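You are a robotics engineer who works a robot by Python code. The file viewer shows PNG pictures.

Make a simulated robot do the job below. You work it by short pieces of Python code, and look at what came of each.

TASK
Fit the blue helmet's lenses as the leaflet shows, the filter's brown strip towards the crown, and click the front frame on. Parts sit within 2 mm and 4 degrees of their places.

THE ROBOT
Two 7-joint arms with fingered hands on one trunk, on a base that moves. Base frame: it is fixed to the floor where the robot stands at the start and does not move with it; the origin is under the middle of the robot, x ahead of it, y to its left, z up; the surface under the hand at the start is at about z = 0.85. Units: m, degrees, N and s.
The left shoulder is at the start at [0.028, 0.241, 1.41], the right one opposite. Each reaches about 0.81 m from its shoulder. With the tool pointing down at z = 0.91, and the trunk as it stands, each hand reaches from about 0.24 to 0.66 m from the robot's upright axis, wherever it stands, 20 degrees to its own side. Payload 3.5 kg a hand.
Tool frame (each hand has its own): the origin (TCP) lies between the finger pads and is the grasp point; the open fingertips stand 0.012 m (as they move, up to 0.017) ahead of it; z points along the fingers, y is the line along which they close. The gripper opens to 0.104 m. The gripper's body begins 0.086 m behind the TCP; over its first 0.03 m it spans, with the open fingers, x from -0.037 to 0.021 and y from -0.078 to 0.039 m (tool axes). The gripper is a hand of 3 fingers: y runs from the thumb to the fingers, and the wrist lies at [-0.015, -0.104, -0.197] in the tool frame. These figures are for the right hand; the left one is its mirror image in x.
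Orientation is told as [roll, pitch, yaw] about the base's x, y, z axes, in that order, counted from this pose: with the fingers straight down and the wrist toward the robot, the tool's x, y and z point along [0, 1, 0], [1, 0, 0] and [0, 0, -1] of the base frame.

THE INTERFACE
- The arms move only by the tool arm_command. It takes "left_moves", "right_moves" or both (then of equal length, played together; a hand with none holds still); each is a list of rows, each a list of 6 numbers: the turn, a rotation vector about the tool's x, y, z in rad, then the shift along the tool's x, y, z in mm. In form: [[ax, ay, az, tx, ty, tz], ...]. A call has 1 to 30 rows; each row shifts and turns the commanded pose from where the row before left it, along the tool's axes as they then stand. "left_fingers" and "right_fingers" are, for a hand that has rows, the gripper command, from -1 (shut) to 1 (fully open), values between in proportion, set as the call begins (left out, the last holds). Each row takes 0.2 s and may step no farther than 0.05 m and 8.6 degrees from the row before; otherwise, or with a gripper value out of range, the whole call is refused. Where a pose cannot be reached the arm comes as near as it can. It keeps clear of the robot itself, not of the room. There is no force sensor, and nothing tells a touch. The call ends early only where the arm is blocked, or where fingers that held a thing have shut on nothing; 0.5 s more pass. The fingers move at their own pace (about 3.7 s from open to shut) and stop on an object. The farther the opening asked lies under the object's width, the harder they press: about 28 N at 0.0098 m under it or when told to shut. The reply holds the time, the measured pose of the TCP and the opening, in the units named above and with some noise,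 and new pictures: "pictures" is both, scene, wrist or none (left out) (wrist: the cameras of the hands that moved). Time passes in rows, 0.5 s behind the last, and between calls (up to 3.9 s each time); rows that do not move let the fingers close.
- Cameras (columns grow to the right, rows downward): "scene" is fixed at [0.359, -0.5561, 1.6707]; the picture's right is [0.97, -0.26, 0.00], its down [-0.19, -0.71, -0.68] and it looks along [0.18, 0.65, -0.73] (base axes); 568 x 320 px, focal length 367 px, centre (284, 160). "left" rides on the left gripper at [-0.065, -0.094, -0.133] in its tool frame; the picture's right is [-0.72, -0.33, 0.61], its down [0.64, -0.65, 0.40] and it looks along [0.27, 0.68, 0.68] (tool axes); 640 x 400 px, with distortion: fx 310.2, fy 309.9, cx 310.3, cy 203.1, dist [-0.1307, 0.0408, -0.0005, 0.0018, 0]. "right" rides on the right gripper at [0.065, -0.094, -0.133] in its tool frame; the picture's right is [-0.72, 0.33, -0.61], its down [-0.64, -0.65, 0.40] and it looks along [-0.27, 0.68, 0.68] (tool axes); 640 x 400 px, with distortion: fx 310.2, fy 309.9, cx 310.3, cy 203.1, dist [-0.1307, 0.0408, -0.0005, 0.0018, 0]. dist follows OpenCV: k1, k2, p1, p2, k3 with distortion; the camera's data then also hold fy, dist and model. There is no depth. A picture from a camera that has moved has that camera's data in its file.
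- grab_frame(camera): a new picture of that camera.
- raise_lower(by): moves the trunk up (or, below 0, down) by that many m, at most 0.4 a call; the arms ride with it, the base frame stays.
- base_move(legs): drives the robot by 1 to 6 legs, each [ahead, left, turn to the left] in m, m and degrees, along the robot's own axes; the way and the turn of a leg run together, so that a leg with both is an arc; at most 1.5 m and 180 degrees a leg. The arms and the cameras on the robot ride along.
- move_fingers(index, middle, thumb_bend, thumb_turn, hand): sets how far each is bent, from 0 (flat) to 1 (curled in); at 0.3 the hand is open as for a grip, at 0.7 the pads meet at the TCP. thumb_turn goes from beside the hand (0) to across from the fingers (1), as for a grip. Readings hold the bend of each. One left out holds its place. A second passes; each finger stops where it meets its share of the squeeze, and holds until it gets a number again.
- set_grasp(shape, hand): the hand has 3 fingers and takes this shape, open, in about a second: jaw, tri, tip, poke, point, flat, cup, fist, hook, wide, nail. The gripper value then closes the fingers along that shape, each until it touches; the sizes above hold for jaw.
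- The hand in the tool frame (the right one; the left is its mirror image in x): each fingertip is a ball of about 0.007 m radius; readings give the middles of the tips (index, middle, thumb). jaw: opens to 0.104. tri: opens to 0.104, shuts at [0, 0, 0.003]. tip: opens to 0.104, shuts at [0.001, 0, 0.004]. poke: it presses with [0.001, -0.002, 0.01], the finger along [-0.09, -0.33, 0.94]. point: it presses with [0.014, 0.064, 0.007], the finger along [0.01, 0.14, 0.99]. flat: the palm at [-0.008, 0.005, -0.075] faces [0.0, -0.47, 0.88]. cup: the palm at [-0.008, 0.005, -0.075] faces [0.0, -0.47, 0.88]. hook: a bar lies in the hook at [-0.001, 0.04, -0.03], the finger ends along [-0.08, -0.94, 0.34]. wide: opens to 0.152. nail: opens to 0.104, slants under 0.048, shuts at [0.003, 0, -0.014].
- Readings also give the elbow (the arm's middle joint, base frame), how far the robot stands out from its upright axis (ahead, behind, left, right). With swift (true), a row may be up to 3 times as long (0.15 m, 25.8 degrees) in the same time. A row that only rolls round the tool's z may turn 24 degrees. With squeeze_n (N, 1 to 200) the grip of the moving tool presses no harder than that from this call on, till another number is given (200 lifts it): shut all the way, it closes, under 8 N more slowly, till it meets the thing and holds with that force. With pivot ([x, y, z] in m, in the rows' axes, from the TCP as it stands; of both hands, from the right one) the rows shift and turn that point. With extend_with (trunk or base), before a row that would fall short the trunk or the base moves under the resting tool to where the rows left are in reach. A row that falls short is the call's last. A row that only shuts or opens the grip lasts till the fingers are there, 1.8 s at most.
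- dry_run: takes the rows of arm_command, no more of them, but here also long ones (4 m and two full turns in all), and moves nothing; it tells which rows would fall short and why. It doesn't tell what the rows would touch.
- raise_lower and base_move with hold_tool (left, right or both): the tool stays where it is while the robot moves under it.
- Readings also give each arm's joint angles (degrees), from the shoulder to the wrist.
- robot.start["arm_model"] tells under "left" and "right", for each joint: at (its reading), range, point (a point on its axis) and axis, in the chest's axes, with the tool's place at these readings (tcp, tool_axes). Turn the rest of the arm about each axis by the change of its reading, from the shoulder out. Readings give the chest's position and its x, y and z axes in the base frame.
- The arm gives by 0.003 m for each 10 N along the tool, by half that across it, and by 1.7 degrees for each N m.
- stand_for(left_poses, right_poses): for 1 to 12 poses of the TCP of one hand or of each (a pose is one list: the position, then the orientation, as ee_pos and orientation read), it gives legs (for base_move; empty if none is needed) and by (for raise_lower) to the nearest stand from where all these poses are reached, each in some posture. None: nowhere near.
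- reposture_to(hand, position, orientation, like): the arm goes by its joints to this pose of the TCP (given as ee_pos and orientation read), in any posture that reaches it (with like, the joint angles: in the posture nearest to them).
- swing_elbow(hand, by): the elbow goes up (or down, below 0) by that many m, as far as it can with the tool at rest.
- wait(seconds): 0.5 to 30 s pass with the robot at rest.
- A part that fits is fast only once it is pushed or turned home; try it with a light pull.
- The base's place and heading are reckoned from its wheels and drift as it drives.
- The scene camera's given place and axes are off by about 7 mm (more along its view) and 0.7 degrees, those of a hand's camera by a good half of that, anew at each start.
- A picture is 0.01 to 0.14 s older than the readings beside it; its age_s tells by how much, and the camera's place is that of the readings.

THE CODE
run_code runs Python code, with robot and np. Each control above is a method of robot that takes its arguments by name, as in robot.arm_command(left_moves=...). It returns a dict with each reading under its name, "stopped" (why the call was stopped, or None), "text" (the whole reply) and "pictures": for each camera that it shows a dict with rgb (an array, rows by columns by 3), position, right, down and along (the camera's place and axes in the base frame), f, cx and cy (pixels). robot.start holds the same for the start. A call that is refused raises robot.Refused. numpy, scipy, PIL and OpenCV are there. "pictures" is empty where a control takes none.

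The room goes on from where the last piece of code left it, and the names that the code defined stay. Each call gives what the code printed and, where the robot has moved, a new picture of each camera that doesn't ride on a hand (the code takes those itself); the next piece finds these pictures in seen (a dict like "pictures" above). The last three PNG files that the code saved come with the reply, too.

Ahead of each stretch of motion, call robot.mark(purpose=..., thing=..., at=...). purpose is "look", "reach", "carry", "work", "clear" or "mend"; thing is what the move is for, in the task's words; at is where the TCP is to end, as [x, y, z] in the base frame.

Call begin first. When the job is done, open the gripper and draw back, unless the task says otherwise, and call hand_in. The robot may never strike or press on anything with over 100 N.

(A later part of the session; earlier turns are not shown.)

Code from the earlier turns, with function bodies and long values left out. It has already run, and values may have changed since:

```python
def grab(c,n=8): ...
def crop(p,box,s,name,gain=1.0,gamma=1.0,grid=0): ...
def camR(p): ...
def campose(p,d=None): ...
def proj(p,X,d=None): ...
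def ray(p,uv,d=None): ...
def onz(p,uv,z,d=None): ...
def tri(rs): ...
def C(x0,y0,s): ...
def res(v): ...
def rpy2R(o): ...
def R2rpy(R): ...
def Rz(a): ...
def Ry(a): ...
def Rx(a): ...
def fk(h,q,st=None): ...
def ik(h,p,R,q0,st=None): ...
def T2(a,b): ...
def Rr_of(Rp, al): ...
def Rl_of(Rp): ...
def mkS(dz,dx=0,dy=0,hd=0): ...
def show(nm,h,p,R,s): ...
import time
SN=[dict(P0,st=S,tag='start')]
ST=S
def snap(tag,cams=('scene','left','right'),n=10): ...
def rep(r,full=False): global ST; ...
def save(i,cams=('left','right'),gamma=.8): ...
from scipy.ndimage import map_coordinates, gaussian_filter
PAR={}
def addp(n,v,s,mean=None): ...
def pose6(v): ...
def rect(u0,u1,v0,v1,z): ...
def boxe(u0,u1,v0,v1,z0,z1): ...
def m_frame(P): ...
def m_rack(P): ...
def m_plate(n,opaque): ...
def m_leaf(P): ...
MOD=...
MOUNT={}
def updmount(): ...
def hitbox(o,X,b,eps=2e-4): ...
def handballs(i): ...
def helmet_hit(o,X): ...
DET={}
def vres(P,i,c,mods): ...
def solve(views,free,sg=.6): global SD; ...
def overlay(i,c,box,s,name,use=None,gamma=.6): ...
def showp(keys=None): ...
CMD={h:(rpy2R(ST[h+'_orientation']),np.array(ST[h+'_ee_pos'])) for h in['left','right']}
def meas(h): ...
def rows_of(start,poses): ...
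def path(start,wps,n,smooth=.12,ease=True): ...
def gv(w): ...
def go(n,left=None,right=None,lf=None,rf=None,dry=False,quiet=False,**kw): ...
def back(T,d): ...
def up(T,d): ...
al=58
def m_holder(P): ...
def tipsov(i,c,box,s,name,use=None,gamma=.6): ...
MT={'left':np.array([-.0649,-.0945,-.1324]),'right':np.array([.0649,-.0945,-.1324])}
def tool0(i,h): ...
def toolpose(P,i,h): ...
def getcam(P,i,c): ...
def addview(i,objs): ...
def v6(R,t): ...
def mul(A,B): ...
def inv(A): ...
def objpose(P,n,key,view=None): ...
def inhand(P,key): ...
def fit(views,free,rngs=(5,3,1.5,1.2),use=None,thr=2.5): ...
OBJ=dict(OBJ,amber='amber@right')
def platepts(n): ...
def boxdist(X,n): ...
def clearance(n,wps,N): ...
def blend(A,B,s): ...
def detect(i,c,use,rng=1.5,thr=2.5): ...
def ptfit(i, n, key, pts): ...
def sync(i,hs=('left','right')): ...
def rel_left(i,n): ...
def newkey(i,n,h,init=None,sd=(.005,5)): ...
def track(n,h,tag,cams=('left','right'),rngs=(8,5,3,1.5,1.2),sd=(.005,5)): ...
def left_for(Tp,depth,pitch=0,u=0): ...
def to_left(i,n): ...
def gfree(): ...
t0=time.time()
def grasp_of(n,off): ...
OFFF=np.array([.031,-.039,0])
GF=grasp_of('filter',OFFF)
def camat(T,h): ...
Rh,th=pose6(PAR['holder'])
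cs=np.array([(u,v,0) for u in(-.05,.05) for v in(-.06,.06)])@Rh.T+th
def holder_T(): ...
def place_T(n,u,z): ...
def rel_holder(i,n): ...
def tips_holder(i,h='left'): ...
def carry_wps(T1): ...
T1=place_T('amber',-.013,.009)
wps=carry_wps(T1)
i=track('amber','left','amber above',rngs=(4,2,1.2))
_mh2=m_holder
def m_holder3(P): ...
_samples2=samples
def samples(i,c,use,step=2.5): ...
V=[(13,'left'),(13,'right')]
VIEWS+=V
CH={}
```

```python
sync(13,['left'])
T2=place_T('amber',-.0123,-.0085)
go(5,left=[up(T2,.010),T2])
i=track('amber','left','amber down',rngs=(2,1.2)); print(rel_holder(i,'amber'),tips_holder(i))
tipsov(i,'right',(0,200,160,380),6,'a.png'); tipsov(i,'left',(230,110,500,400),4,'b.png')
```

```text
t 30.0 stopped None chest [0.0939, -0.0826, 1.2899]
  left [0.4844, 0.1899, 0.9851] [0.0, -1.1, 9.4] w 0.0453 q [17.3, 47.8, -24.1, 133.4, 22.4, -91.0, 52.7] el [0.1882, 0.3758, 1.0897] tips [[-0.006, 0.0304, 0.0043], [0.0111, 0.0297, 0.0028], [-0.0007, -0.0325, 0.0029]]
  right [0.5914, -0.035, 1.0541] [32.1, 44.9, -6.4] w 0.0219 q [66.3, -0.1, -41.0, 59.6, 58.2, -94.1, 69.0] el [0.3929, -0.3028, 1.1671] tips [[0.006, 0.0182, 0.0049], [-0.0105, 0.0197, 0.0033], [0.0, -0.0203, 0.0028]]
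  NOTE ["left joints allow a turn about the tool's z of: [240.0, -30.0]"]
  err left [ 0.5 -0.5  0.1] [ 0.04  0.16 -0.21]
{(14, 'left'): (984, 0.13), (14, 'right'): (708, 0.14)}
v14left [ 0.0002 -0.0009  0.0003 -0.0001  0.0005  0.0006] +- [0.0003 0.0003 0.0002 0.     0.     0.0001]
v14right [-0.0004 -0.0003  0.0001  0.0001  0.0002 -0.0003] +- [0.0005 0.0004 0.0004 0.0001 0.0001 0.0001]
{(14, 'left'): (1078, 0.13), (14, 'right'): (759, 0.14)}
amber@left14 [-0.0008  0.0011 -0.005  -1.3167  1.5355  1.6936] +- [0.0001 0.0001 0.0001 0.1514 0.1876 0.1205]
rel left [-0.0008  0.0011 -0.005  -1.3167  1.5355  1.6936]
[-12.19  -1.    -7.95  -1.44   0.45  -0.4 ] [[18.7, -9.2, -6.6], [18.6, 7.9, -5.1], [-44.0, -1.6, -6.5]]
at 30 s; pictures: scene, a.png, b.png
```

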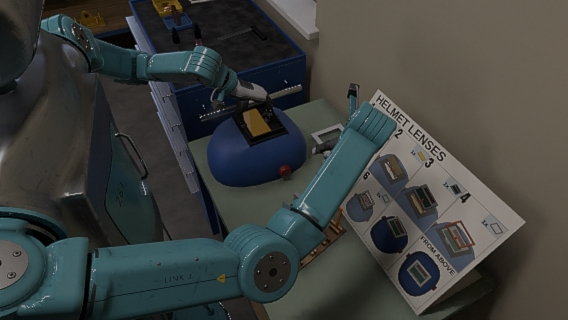

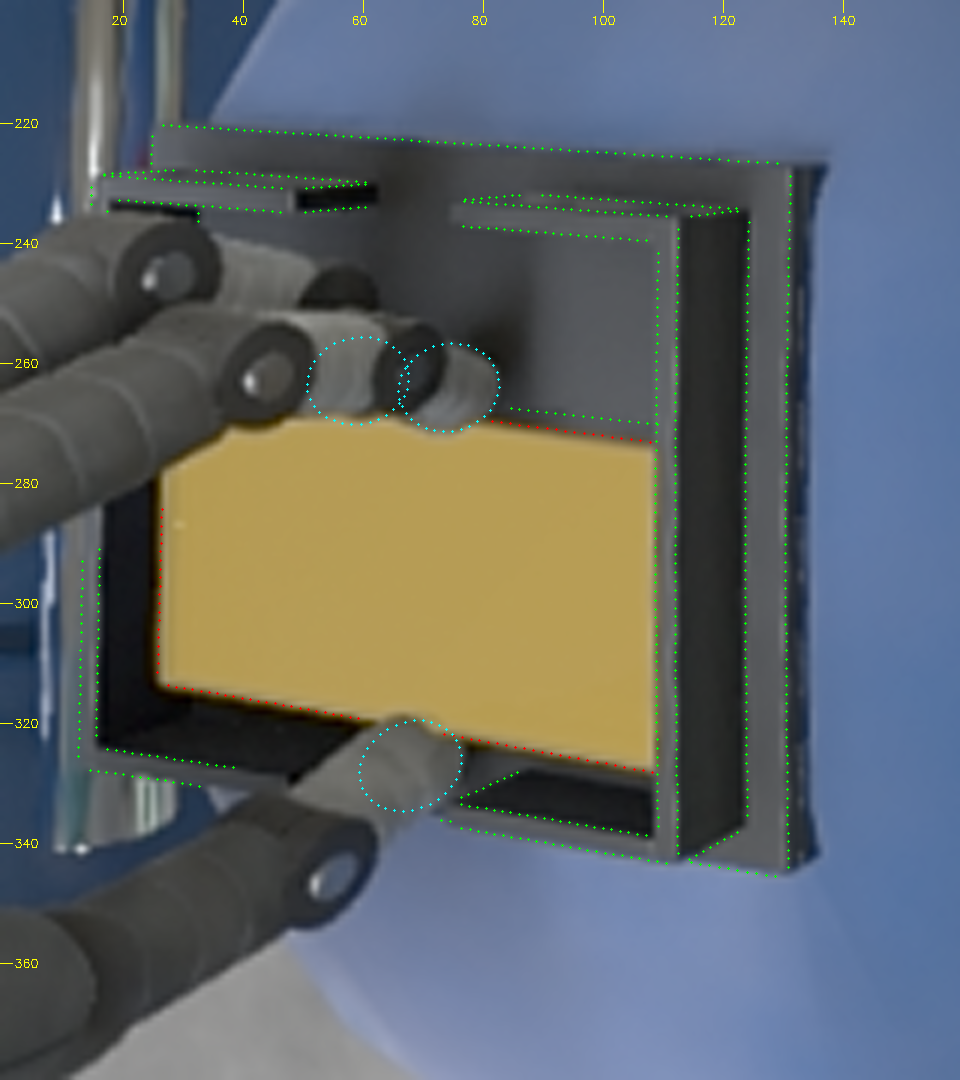

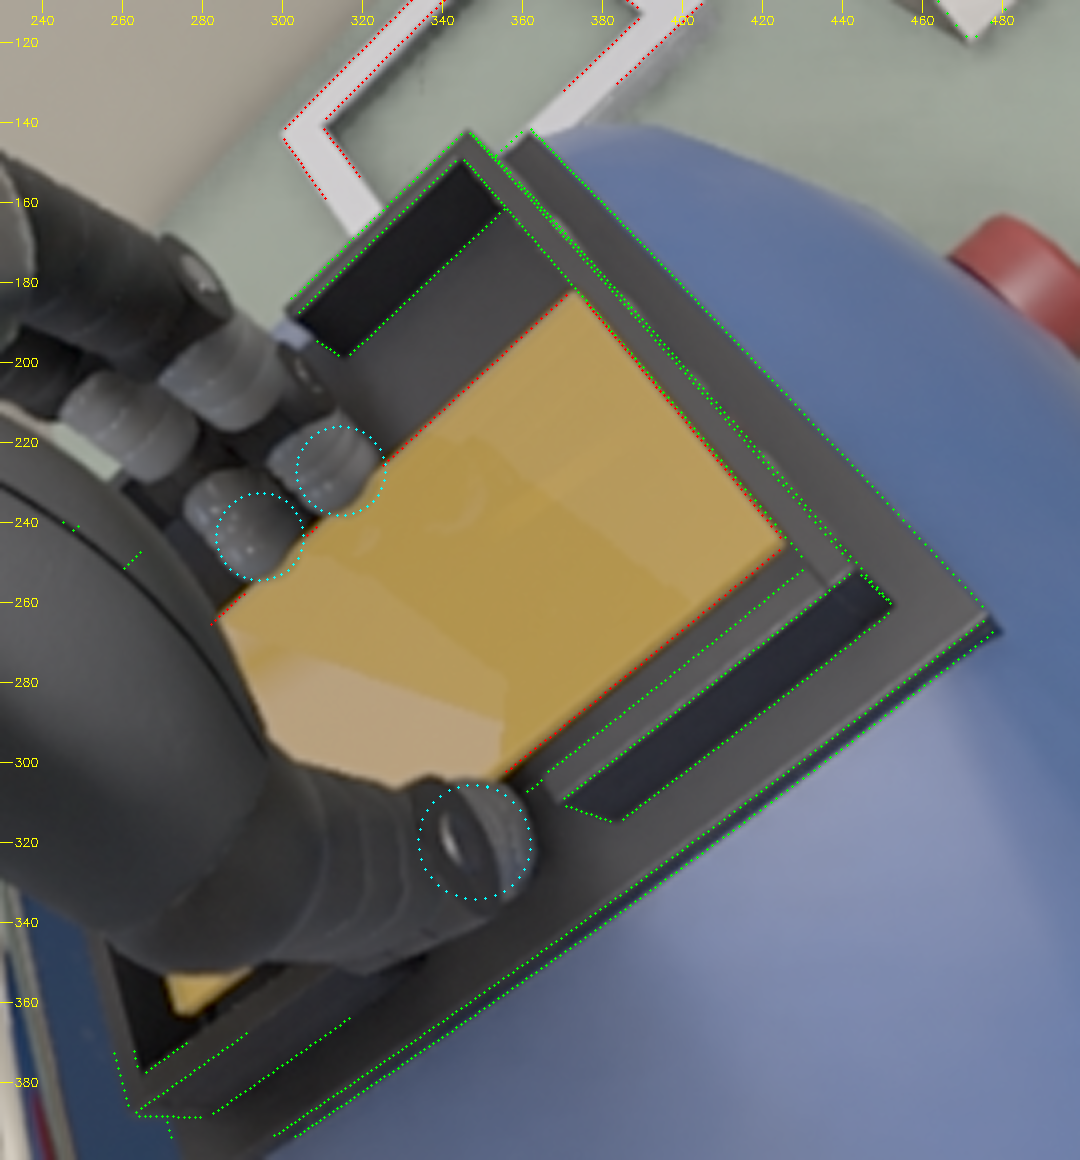

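```python
def nudge(h,du,dv,dz,yaw=0):
    Rh,th=holder_T(); return (Rz(yaw)@CMD[h][0],CMD[h][1]+Rh@np.array([du,dv,dz])/1000)
go(1,left=[nudge('left',0,.7,-.9,.3)])
robot.mark(purpose='clear',thing='amber inner lens',at=[float(x) for x in CMD['left'][1]])
go(1,lf=gv(.060))
def placed(n,u,z,tag,rngs=(4,2,1.2),cams=('left','right')):
    i=snap(tag,cams); addview(i,OBJ); Rh,th=holder_T(); k=f'{n}_in{i}'; addp(k,v6(Rh,th+Rh@[u,0,z]),[.003]*3+[3]*3); OBJ[n]=k; SN[i]['objs'][n]=k
    V=[(i,c) for c in cams]; vs=[f'v{i}{c}' for c in cams if c!='scene']
    fit(V,vs,(3,1.5),[m for m in OBJ if m!=n])
    for rng in rngs:
        for v in V: DET[v].pop(n,None); DET[v].update(detect(*v,[n],rng))
        r=solve(V,[k]+vs)
    print(r,'rel holder',rel_holder(i,n),SD[k]); return i
i=placed('amber',-.0123,-.017,'amber released')
tipsov(i,'right',(0,200,160,380),6,'a.png'); tipsov(i,'left',(230,110,500,400),4,'b.png')
```

```text
t 30.3 stopped None chest [0.0939, -0.0827, 1.2899]
  left [0.4844, 0.19, 0.985] [0.0, -1.0, 9.4] w 0.0453 q [17.3, 47.8, -24.1, 133.3, 22.6, -91.0, 52.7] el [0.1882, 0.3758, 1.0897] tips [[-0.006, 0.0304, 0.0043], [0.0111, 0.0297, 0.0028], [-0.0013, -0.0305, 0.0034]]
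  right [0.5915, -0.0351, 1.054] [32.1, 44.9, -6.4] w 0.0219 q [66.3, -0.1, -41.0, 59.6, 58.2, -94.1, 69.0] el [0.3929, -0.3028, 1.1671] tips [[0.006, 0.0182, 0.0049], [-0.0105, 0.0197, 0.0033], [0.0, -0.0203, 0.0028]]
  NOTE ["left joints allow a turn about the tool's z of: [240.0, -30.0]"]
  err left [ 0.6 -1.1  0.9] [ 0.03  0.25 -0.51]
t 31.5 stopped None chest [0.094, -0.0826, 1.2898]
  left [0.4851, 0.1895, 0.9857] [0.1, -0.9, 9.5] w 0.0619 q [17.3, 47.8, -24.1, 133.2, 22.6, -91.0, 52.6] el [0.1882, 0.3758, 1.0897] tips [[-0.0061, 0.0368, 0.0036], [0.0115, 0.037, 0.0045], [0.0, -0.0397, 0.003]]
  right [0.5915, -0.0351, 1.054] [32.1, 44.9, -6.4] w 0.0219 q [66.3, -0.1, -41.0, 59.6, 58.2, -94.1, 69.0] el [0.3929, -0.3028, 1.1671] tips [[0.006, 0.0182, 0.0049], [-0.0105, 0.0197, 0.0033], [0.0, -0.0203, 0.0028]]
  NOTE ["left joints allow a turn about the tool's z of: [240.0, -30.0]"]
  err left [ 1.3 -1.6  1.6] [ 0.11  0.37 -0.4 ]
{(15, 'left'): (951, 0.13), (15, 'right'): (711, 0.15)}
v15left [-0.0004 -0.0019  0.0003 -0.0009  0.0007  0.0003] +- [0.0003 0.0003 0.0002 0.     0.     0.0001]
v15right [-0.0004 -0.0003  0.0001  0.      0.0002 -0.0002] +- [0.0005 0.0004 0.0004 0.0001 0.0001 0.0001]
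{(15, 'left'): (1068, 0.12), (15, 'right'): (770, 0.16)} rel holder [-11.71  -0.75 -14.51   0.09  -2.79  -0.51] [0.0001 0.0001 0.0001 0.17   0.2163 0.1163]
at 32 s; pictures: scene, a.png, b.png
```

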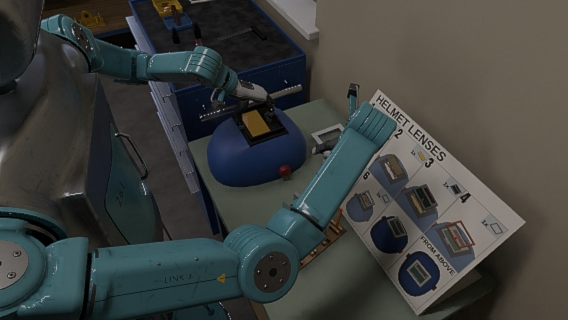

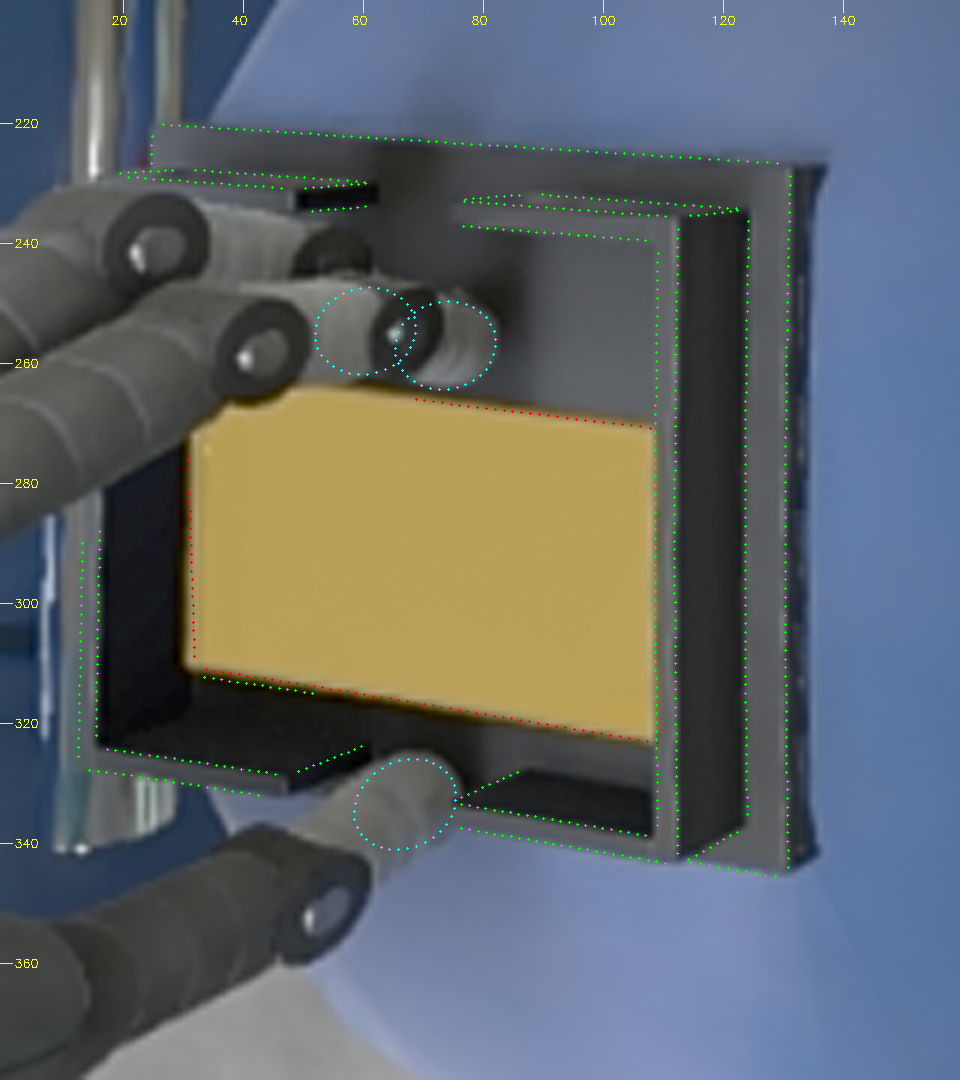

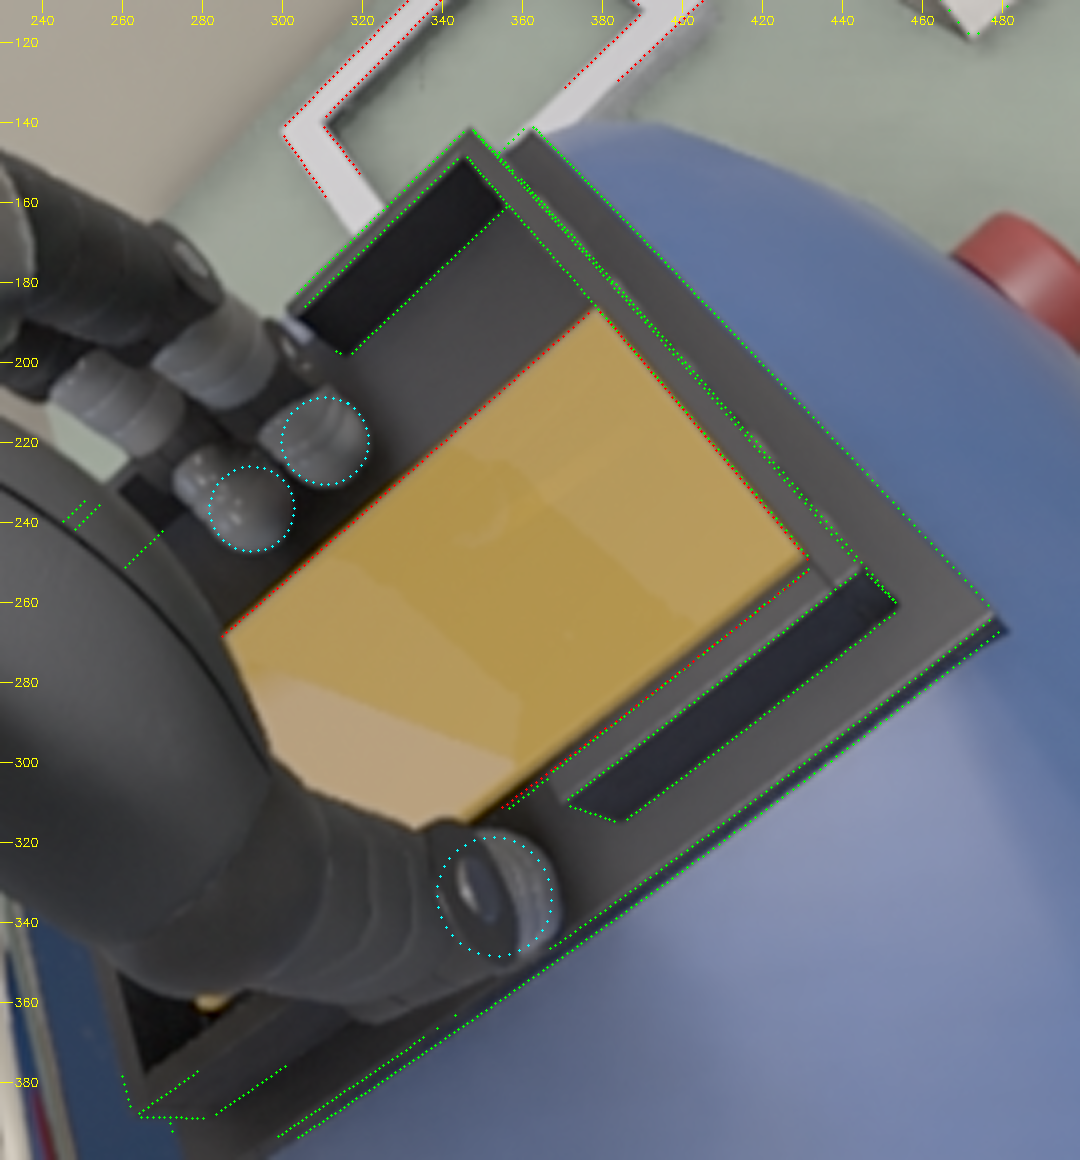

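```python
def edge_px(i,c,A,B,n=25,rng=4,ch=np.array([.5,.5,0])):
    cam=getcam(PAR,i,c); im=SN[i][c]['rgb']@ch; out=[]
    for s in np.linspace(0,1,n):
        X=A+(B-A)*s; uv=proj(cam,X)[0]; tg=proj(cam,X+(B-A)*1e-3)[0]-uv; tg/=np.linalg.norm(tg); nn=np.array([-tg[1],tg[0]])
        ds=np.arange(-rng-.5,rng+.51,.125); pts=uv+nn*ds[:,None]; pr=map_coordinates(im,[pts[:,1],pts[:,0]],order=3); g=np.abs(pr[8:]-pr[:-8])
        out.append(uv+nn*ds[4:-4][np.argmax(g)])
    return out
def H(u,v,z): R,t=pose6(PAR[OBJ['holder']]); return t+R@np.array([u,v,z])/1000
def edge_at(i,c,a,b,zs,rng=4,**k):
    px=edge_px(i,c,H(*a),H(*b),rng=rng,**k); cam=getcam(PAR,i,c); R,t=pose6(PAR[OBJ['holder']]); ax=0 if a[0]==b[0] else 1; res=[]
    for z in zs:
        Q=[]
        for p in px:
            o,v=ray(cam,p); o=R.T@(o-t)*1000; v=R.T@v; Q.append(o+v*(z-o[2])/v[2])
        Q=np.array(Q); f=np.polyfit(Q[:,1-ax],Q[:,ax],1); res.append((z,np.polyval(f,[a[1-ax],b[1-ax]]).round(2).tolist()))
    return res
zs=(-15.5,-12.3)
print('far L',edge_at(15,'left',(13,-50,-15),(13,20,-15),zs)); print('far R',edge_at(15,'right',(13,-38,-15),(13,20,-15),zs))
print('near L',edge_at(15,'left',(-38,-50,-15),(-38,-5,-15),zs)); print('near R',edge_at(15,'right',(-38,-38,-15),(-38,50,-15),zs))
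print('left R',edge_at(15,'right',(-35,54,-15),(4,54,-15),zs)); print('right L',edge_at(15,'left',(-35,-54,-15),(10,-54,-15),zs))
crop(SN[15]['left'],(330,175,450,325),9,'a.png',1,.6,10); crop(SN[14]['left'],(330,175,450,325),9,'b.png',1,.6,10); crop(SN[15]['left'],(255,335,335,395),12,'c.png',1,.4,10)
```

```text
far L [(-15.5, [16.38, 16.92]), (-12.3, [13.67, 14.22])]
far R [(-15.5, [13.25, 14.25]), (-12.3, [14.15, 15.16])]
near L [(-15.5, [-36.75, -36.46]), (-12.3, [-38.3, -38.02])]
near R [(-15.5, [-38.17, -37.47]), (-12.3, [-36.64, -35.94])]
left R [(-15.5, [57.21, 56.4]), (-12.3, [53.11, 52.3])]
right L [(-15.5, [-54.69, -54.87]), (-12.3, [-54.89, -55.07])]
at 32 s; pictures: a.png, b.png, c.png
```

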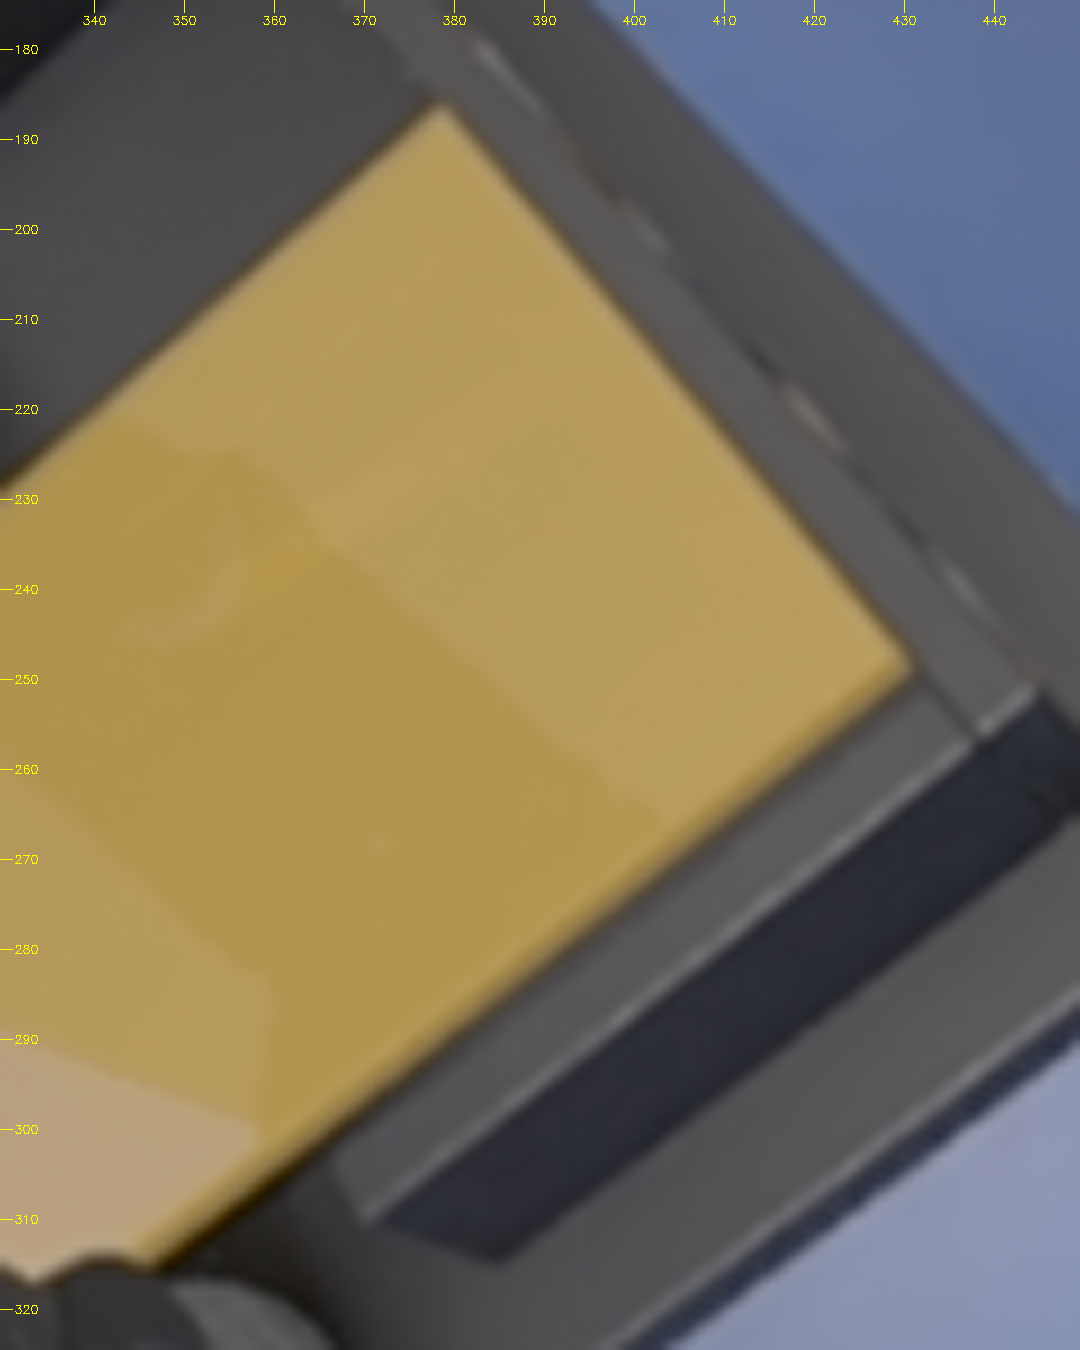

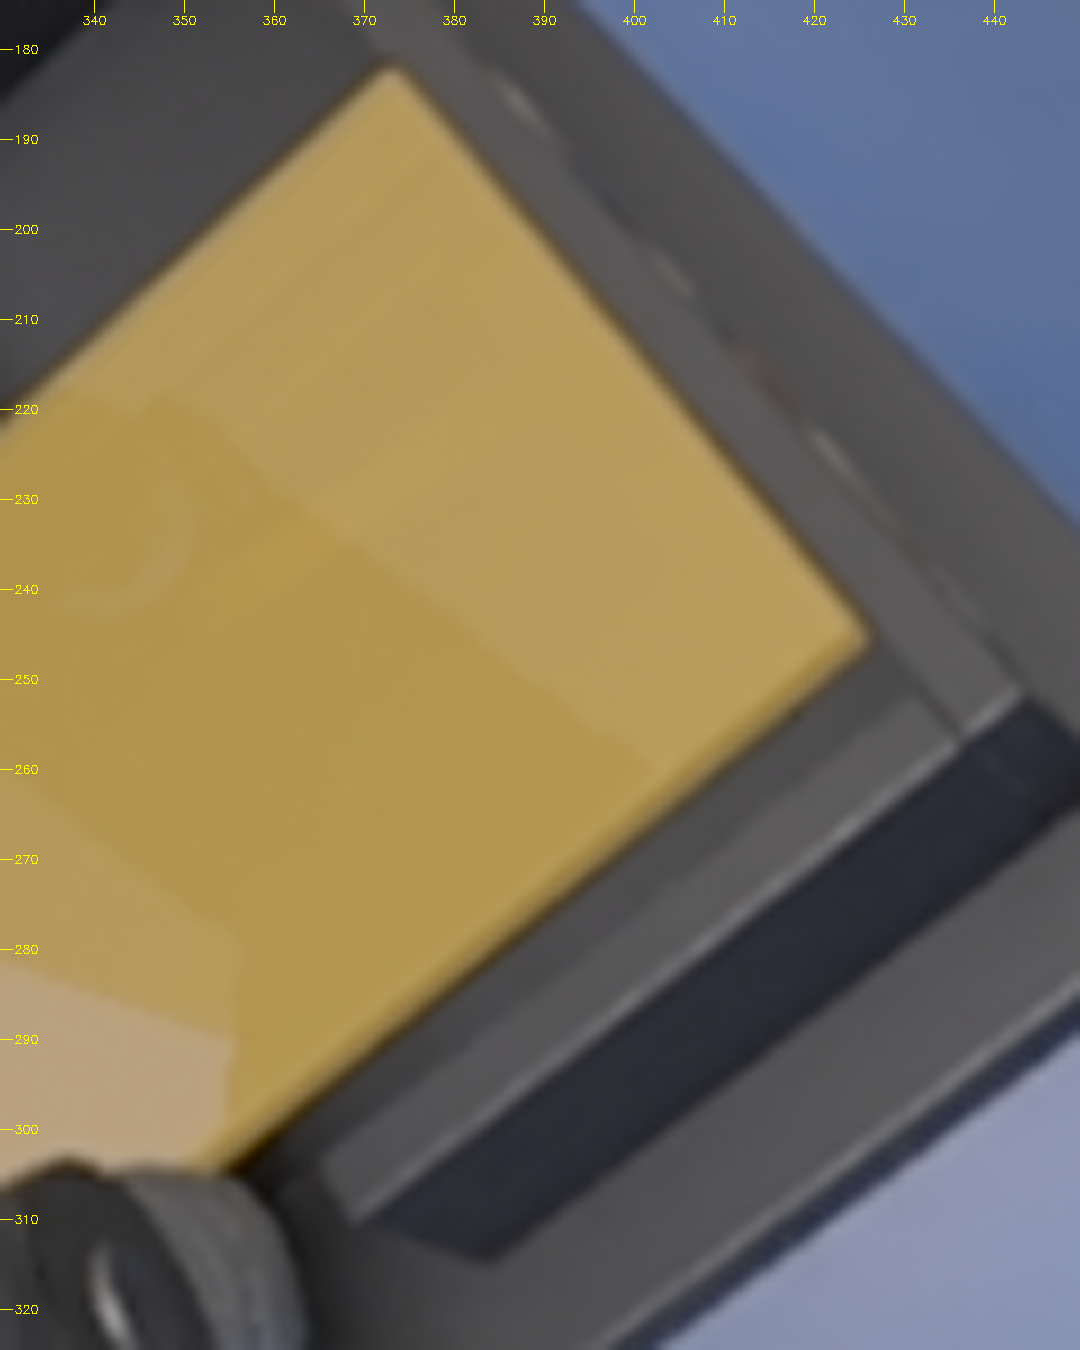

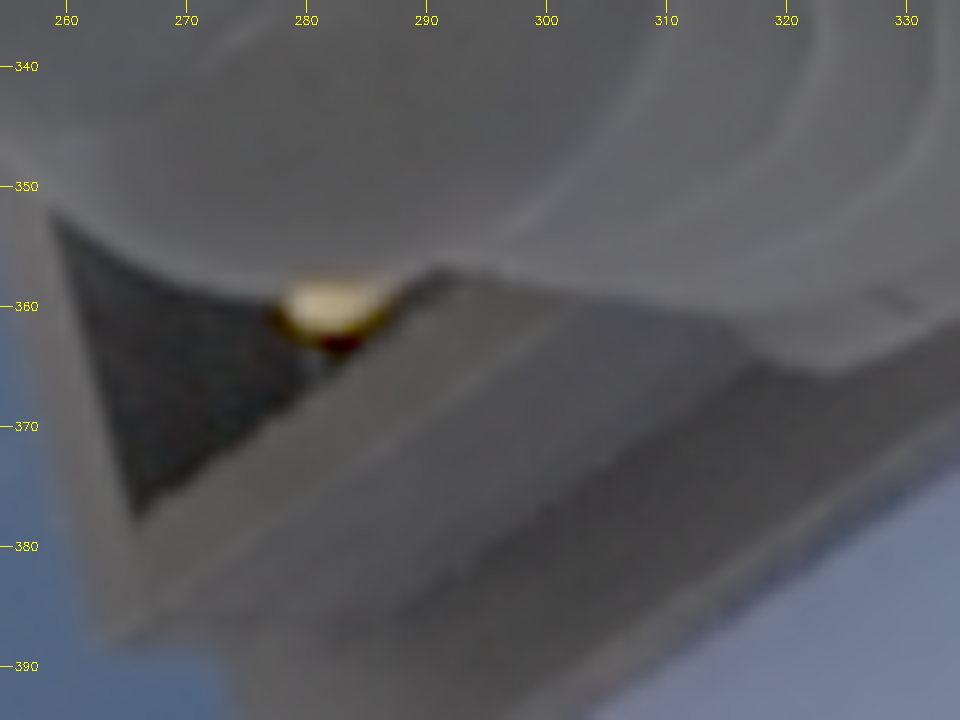

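```python
print(tips_holder(15))
w1=nudge('left',-4,0,1.2); w2=nudge('left',-7.5,3.5,1.2)
robot.mark(purpose='work',thing='amber inner lens',at=[float(x) for x in w2[1]])
go(6,left=[w1,w2])
i=placed('amber',-.0123,-.017,'amber nudged',rngs=(1.5,1.2)); print(tips_holder(i))
def amber_edges(i):
    print('far L',edge_at(i,'left',(13,-50,-15),(13,-22,-15),zs)); print('far R',edge_at(i,'right',(13,-36,-15),(13,-18,-15),zs))
    print('near L',edge_at(i,'left',(-38,-50,-15),(-38,-5,-15),zs)); print('near R',edge_at(i,'right',(-38,-36,-15),(-38,50,-15),zs))
    print('left R',edge_at(i,'right',(-35,54,-15),(-4,54,-15),zs)); print('right L',edge_at(i,'left',(-33,-54,-15),(10,-54,-15),zs))
amber_edges(i)
tipsov(i,'right',(0,200,160,380),6,'a.png'); crop(SN[i]['left'],(250,150,470,400),5,'b.png',1,.6,20)
```

```text
[[25.5, -9.0, -6.1], [26.3, 8.6, -7.0], [-50.7, -0.2, -6.9]]
t 33.2 stopped None chest [0.094, -0.0825, 1.2898]
  left [0.4769, 0.1903, 0.9865] [0.2, -1.0, 9.6] w 0.0607 q [15.6, 48.8, -23.3, 135.0, 22.5, -90.9, 53.4] el [0.1801, 0.3796, 1.0904] tips [[-0.0061, 0.0368, 0.0036], [0.0115, 0.037, 0.0045], [0.0003, -0.0385, 0.0035]]
  right [0.5915, -0.035, 1.054] [32.1, 44.9, -6.4] w 0.0219 q [66.3, -0.1, -41.0, 59.6, 58.2, -94.1, 69.0] el [0.3929, -0.3028, 1.1671] tips [[0.006, 0.0182, 0.0049], [-0.0105, 0.0197, 0.0033], [0.0, -0.0203, 0.0028]]
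  NOTE ["left joints allow a turn about the tool's z of: [240.0, -30.0]"]
  err left [ 1.1 -2.7  1.2] [ 0.22  0.29 -0.3 ]
{(16, 'left'): (883, 0.13), (16, 'right'): (735, 0.16)}
v16left [-0.0016 -0.0019 -0.0015 -0.0008  0.0003 -0.0007] +- [0.0003 0.0003 0.0003 0.0001 0.     0.0001]
v16right [-0.0004 -0.0004  0.0002  0.      0.0002 -0.0002] +- [0.0005 0.0004 0.0004 0.0001 0.0001 0.0001]
{(16, 'left'): (948, 0.13), (16, 'right'): (788, 0.16)} rel holder [-11.85  -0.17 -15.81   0.2   -5.56  -0.85] [0.0001 0.0001 0.0001 0.1997 0.5841 0.1442]
[[17.4, -6.1, -5.4], [18.2, 11.5, -6.3], [-57.6, 3.1, -6.8]]
far L [(-15.5, [15.85, 16.23]), (-12.3, [12.99, 13.37])]
far R [(-15.5, [12.76, 13.05]), (-12.3, [13.67, 13.96])]
near L [(-15.5, [-37.23, -37.5]), (-12.3, [-38.95, -39.22])]
near R [(-15.5, [-37.19, -35.98]), (-12.3, [-35.65, -34.45])]
left R [(-15.5, [53.36, 56.34]), (-12.3, [49.15, 52.12])]
right L [(-15.5, [-54.09, -54.47]), (-12.3, [-54.25, -54.63])]
at 33 s; pictures: scene, a.png, b.png
```

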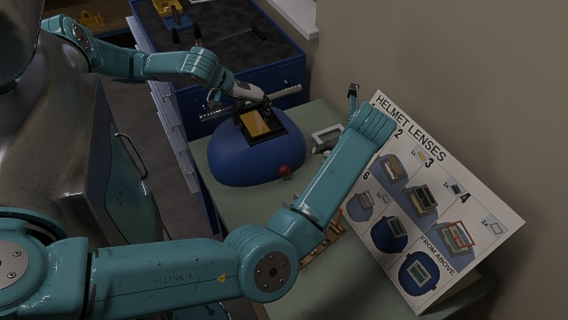

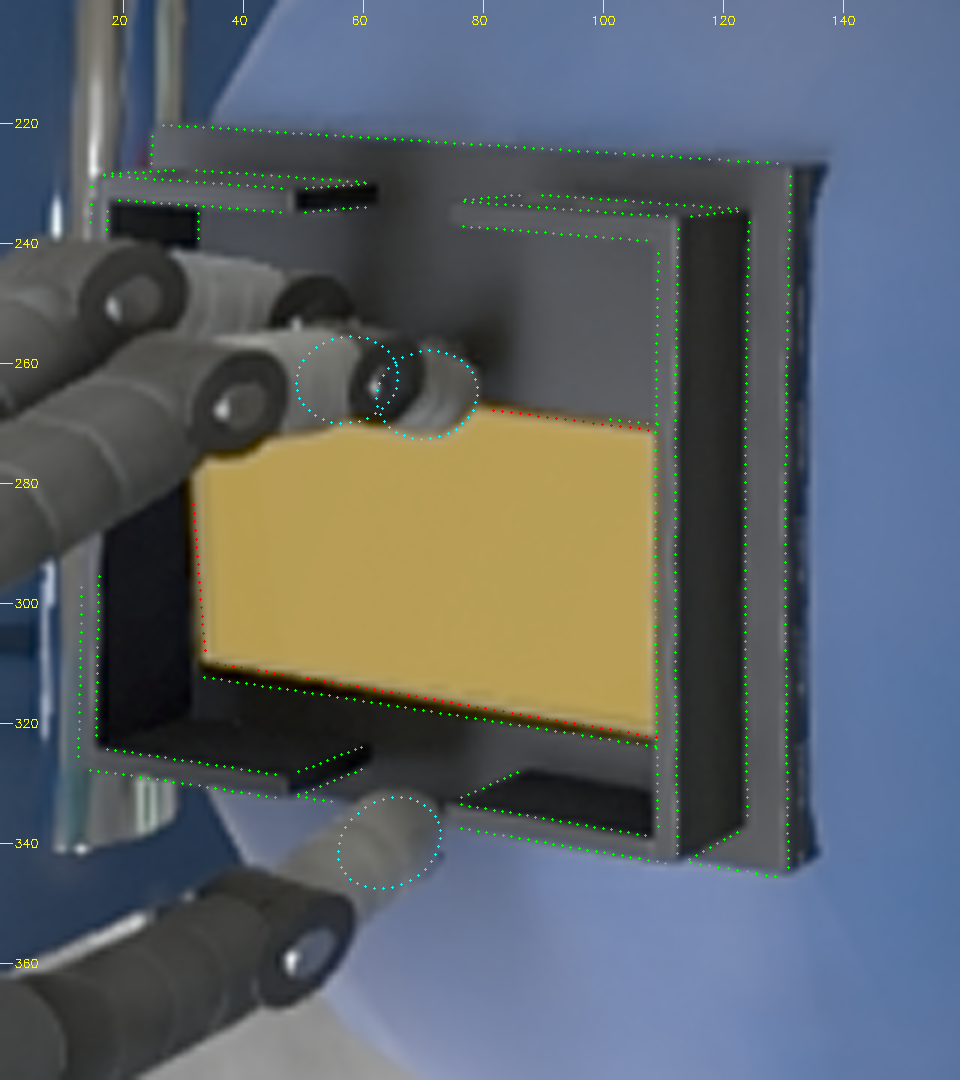

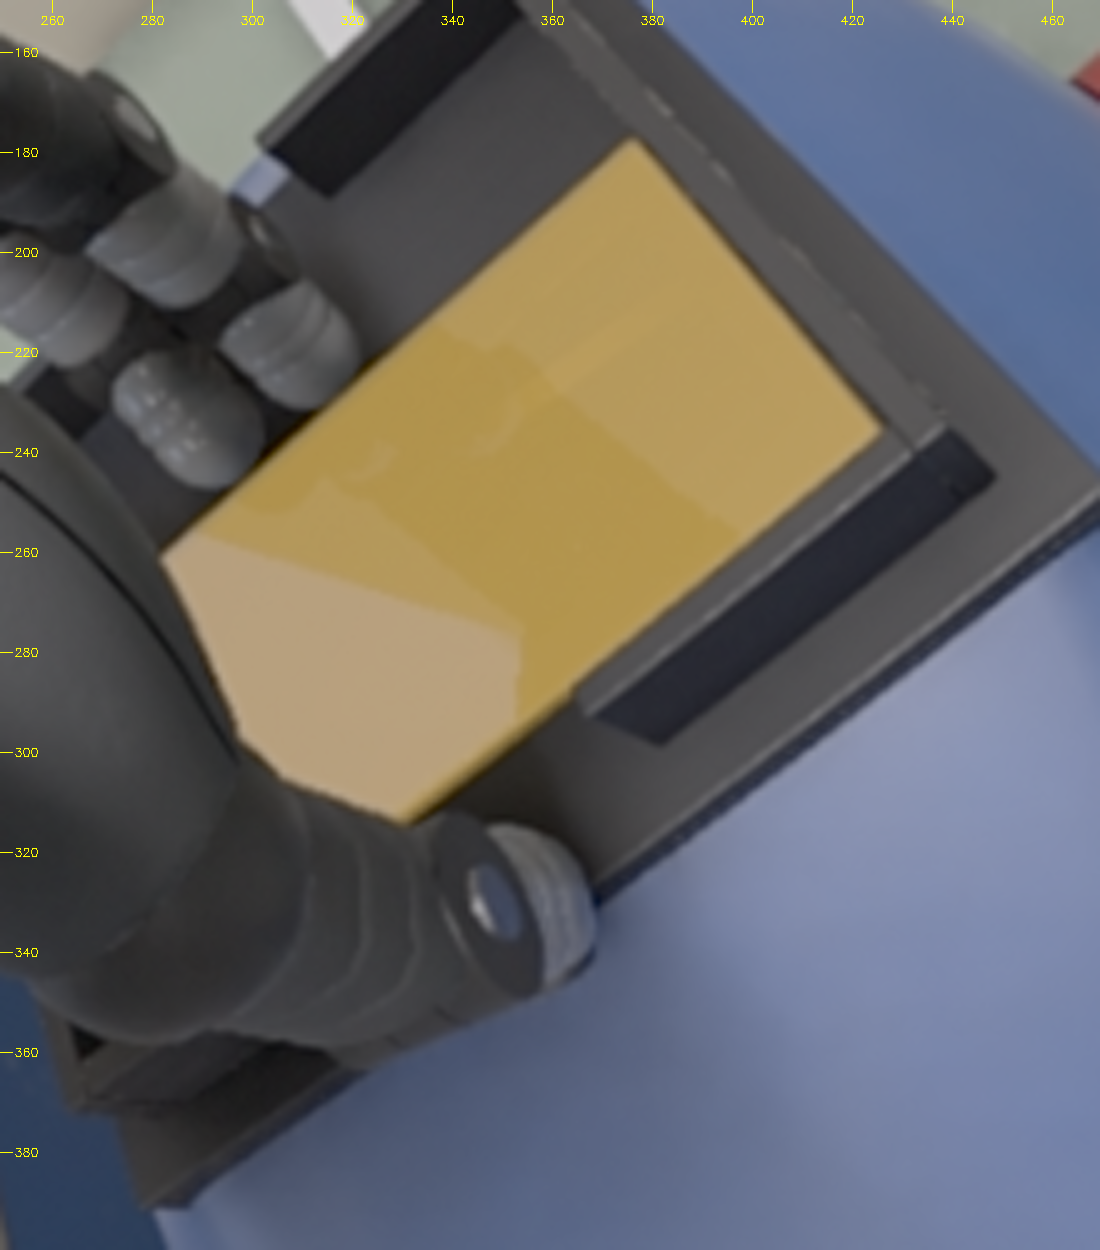

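```python
def rot_about(T,Rw,p): return (Rw@T[0],p+Rw@(T[1]-p))
Rh,th=holder_T(); R,t=CMD['left']; thumb=t+R@np.array(ST['left_fingertips'][2])
w1=rot_about(CMD['left'],Rh@Ry(1.5)@Rh.T,thumb); w2=rot_about(CMD['left'],Rh@Ry(1.8)@Rh.T,thumb); w2=(w2[0],w2[1]+Rh@[-.0028,.0005,0])
go(6,left=[w1,w2])
i=placed('amber',-.0123,-.017,'amber nudged 2',rngs=(1.5,1.2)); print(tips_holder(i)); amber_edges(i)
tipsov(i,'right',(0,200,160,380),6,'a.png'); crop(SN[i]['left'],(250,150,470,400),5,'b.png',1,.6,20)
```

```text
t 34.9 stopped None chest [0.0939, -0.0826, 1.2899]
  left [0.4764, 0.192, 0.986] [0.0, 0.7, 9.8] w 0.0608 q [16.6, 48.5, -23.1, 134.2, 24.5, -92.4, 53.0] el [0.1841, 0.377, 1.0921] tips [[-0.0061, 0.0381, 0.0046], [0.0115, 0.037, 0.0045], [0.0003, -0.0385, 0.0035]]
  right [0.5915, -0.0351, 1.054] [32.1, 44.9, -6.4] w 0.0219 q [66.3, -0.1, -41.0, 59.6, 58.2, -94.1, 69.0] el [0.3929, -0.3028, 1.1671] tips [[0.006, 0.0182, 0.0049], [-0.0105, 0.0197, 0.0033], [0.0, -0.0203, 0.0028]]
  NOTE ["left joints allow a turn about the tool's z of: [240.0, -30.0]"]
  err left [ 3.4 -0.9  1.9] [ 0.09  0.17 -0.11]
{(17, 'left'): (892, 0.15), (17, 'right'): (736, 0.15)}
v17left [-0.0007 -0.0007 -0.0009 -0.0011  0.     -0.0008] +- [0.0003 0.0004 0.0003 0.0001 0.     0.0001]
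v17right [-0.0004 -0.0003  0.0003  0.      0.0002 -0.0002] +- [0.0005 0.0004 0.0004 0.0001 0.0001 0.0001]
{(17, 'left'): (972, 0.13), (17, 'right'): (790, 0.15)} rel holder [-12.77  -0.03 -17.73   0.16  -2.59  -0.33] [0.0002 0.0001 0.0001 0.1933 0.6901 0.1369]
[[17.5, -5.6, -8.1], [17.0, 12.1, -8.0], [-58.8, 3.3, -6.2]]
far L [(-15.5, [12.69, 12.74]), (-12.3, [10.01, 10.06])]
far R [(-15.5, [13.12, 13.1]), (-12.3, [13.98, 13.96])]
near L [(-15.5, [-37.75, -38.17]), (-12.3, [-39.36, -39.78])]
near R [(-15.5, [-37.53, -37.13]), (-12.3, [-36.01, -35.62])]
left R [(-15.5, [53.31, 53.23]), (-12.3, [49.24, 49.16])]
right L [(-15.5, [-54.17, -54.26]), (-12.3, [-54.31, -54.4])]
at 35 s; pictures: scene, a.png, b.png
```

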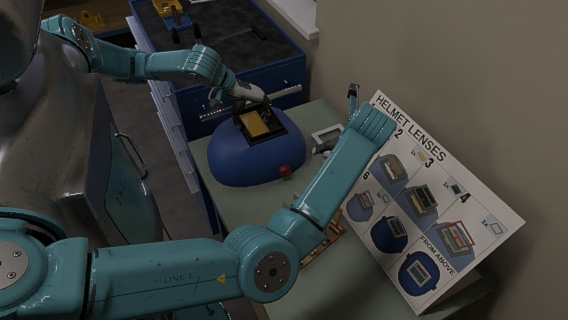

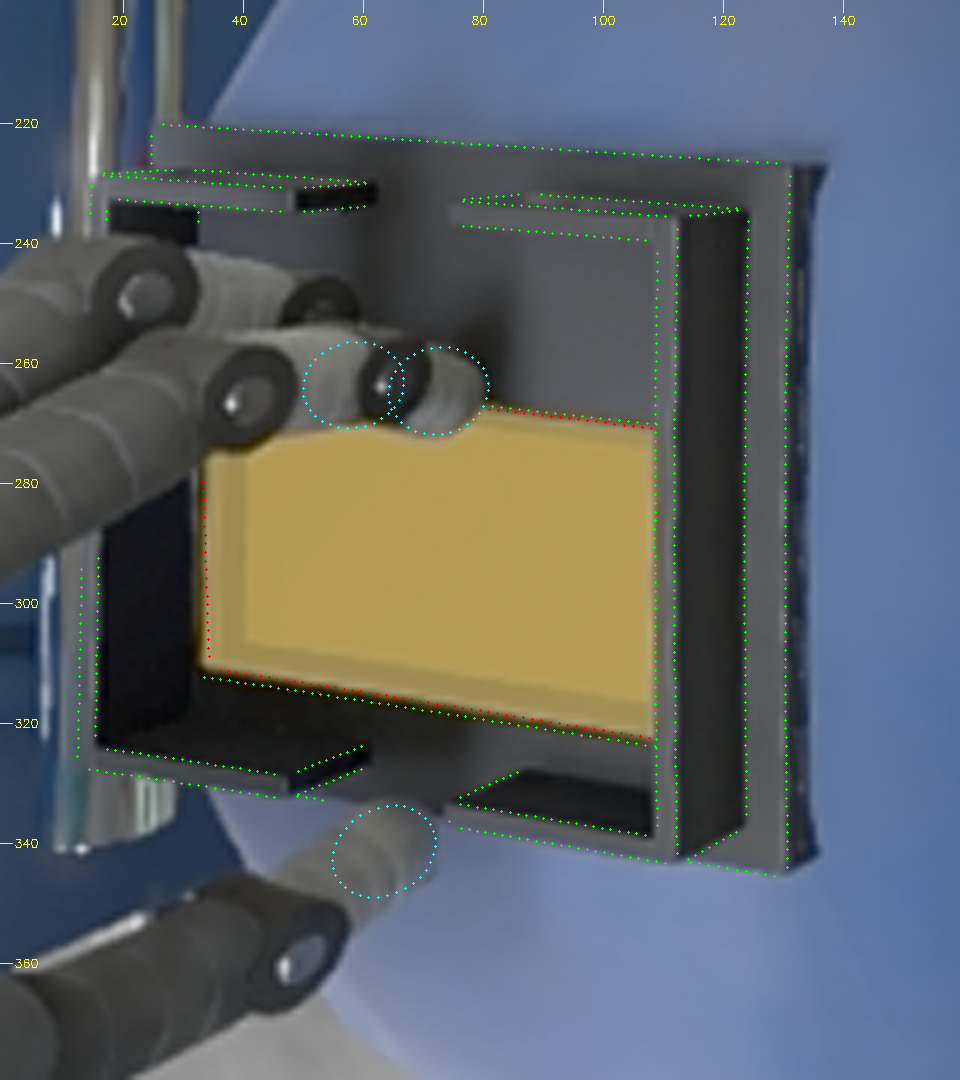

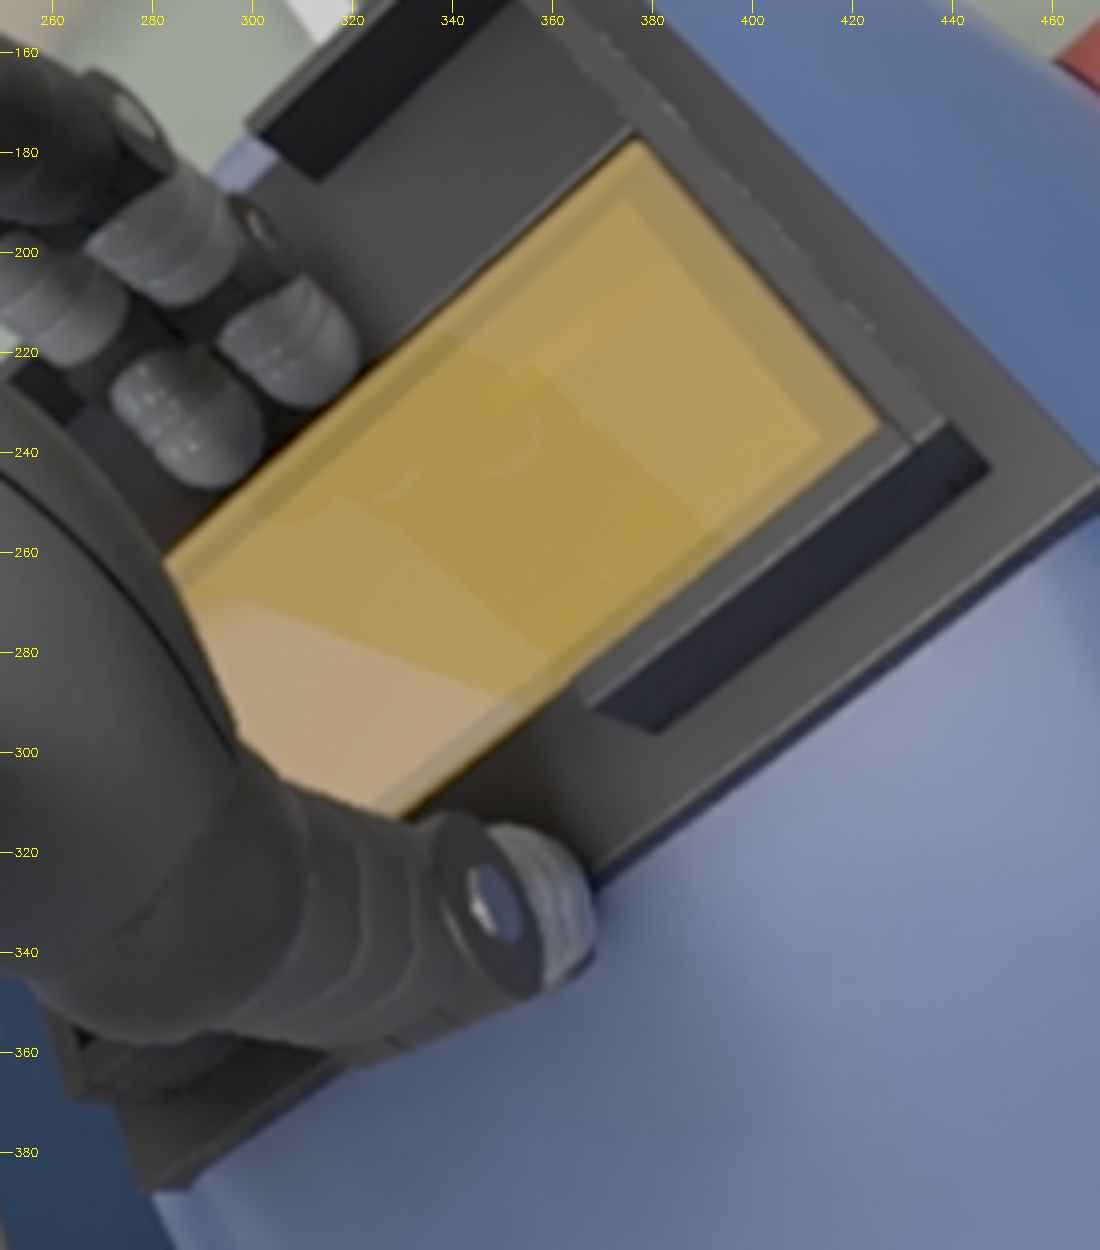

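```python
Rh,th=holder_T(); PAR[OBJ['amber']]=v6(Rh,th+Rh@[-.0124,-.0004,-.0171])
ca,cb=C(100,120,4),C(240,140,4)
def tri_tool(i,pr,pl,h):
    X=tri([ray(getcam(PAR,i,'right'),pr),ray(getcam(PAR,i,'left'),pl)]); R,t=toolpose(PAR,i,h); return R.T@(X-t)
print('IP open',tri_tool(12,ca(752,706),cb(350,98),'right'))
print('IP shut',tri_tool(11,ca(785,622),cb(392,152),'right'))
# thumb joint discs intersected with their known side plane
def onx(i,uv,x,h='right'):
    o,v=ray(getcam(PAR,i,h),uv); R,t=toolpose(PAR,i,h); o=R.T@(o-t); v=R.T@v; return o+v*(x-o[0])/v[0]
print(onx(12,ca(752,706),.008),onx(11,ca(785,622),.008))
for n in['clear','gasket']: print(n,v6(*mul(inv(objpose(PAR,'filter','filter')),objpose(PAR,n,n))))
crop(SN[3]['scene'],(240,205,350,290),10,'a.png',1,.6,10)
```

```text
IP open [ 0.0105 -0.0317 -0.0179]
IP shut [ 0.0108 -0.0197 -0.0165]
[ 0.008  -0.0297 -0.0153] [ 0.008  -0.0173 -0.0142]
clear [0.0044 0.0003 0.0422 0.2808 1.4368 0.0548]
gasket [ 0.0002  0.     -0.0462  0.0768  4.7081 -0.0638]
at 35 s; pictures: a.png
```

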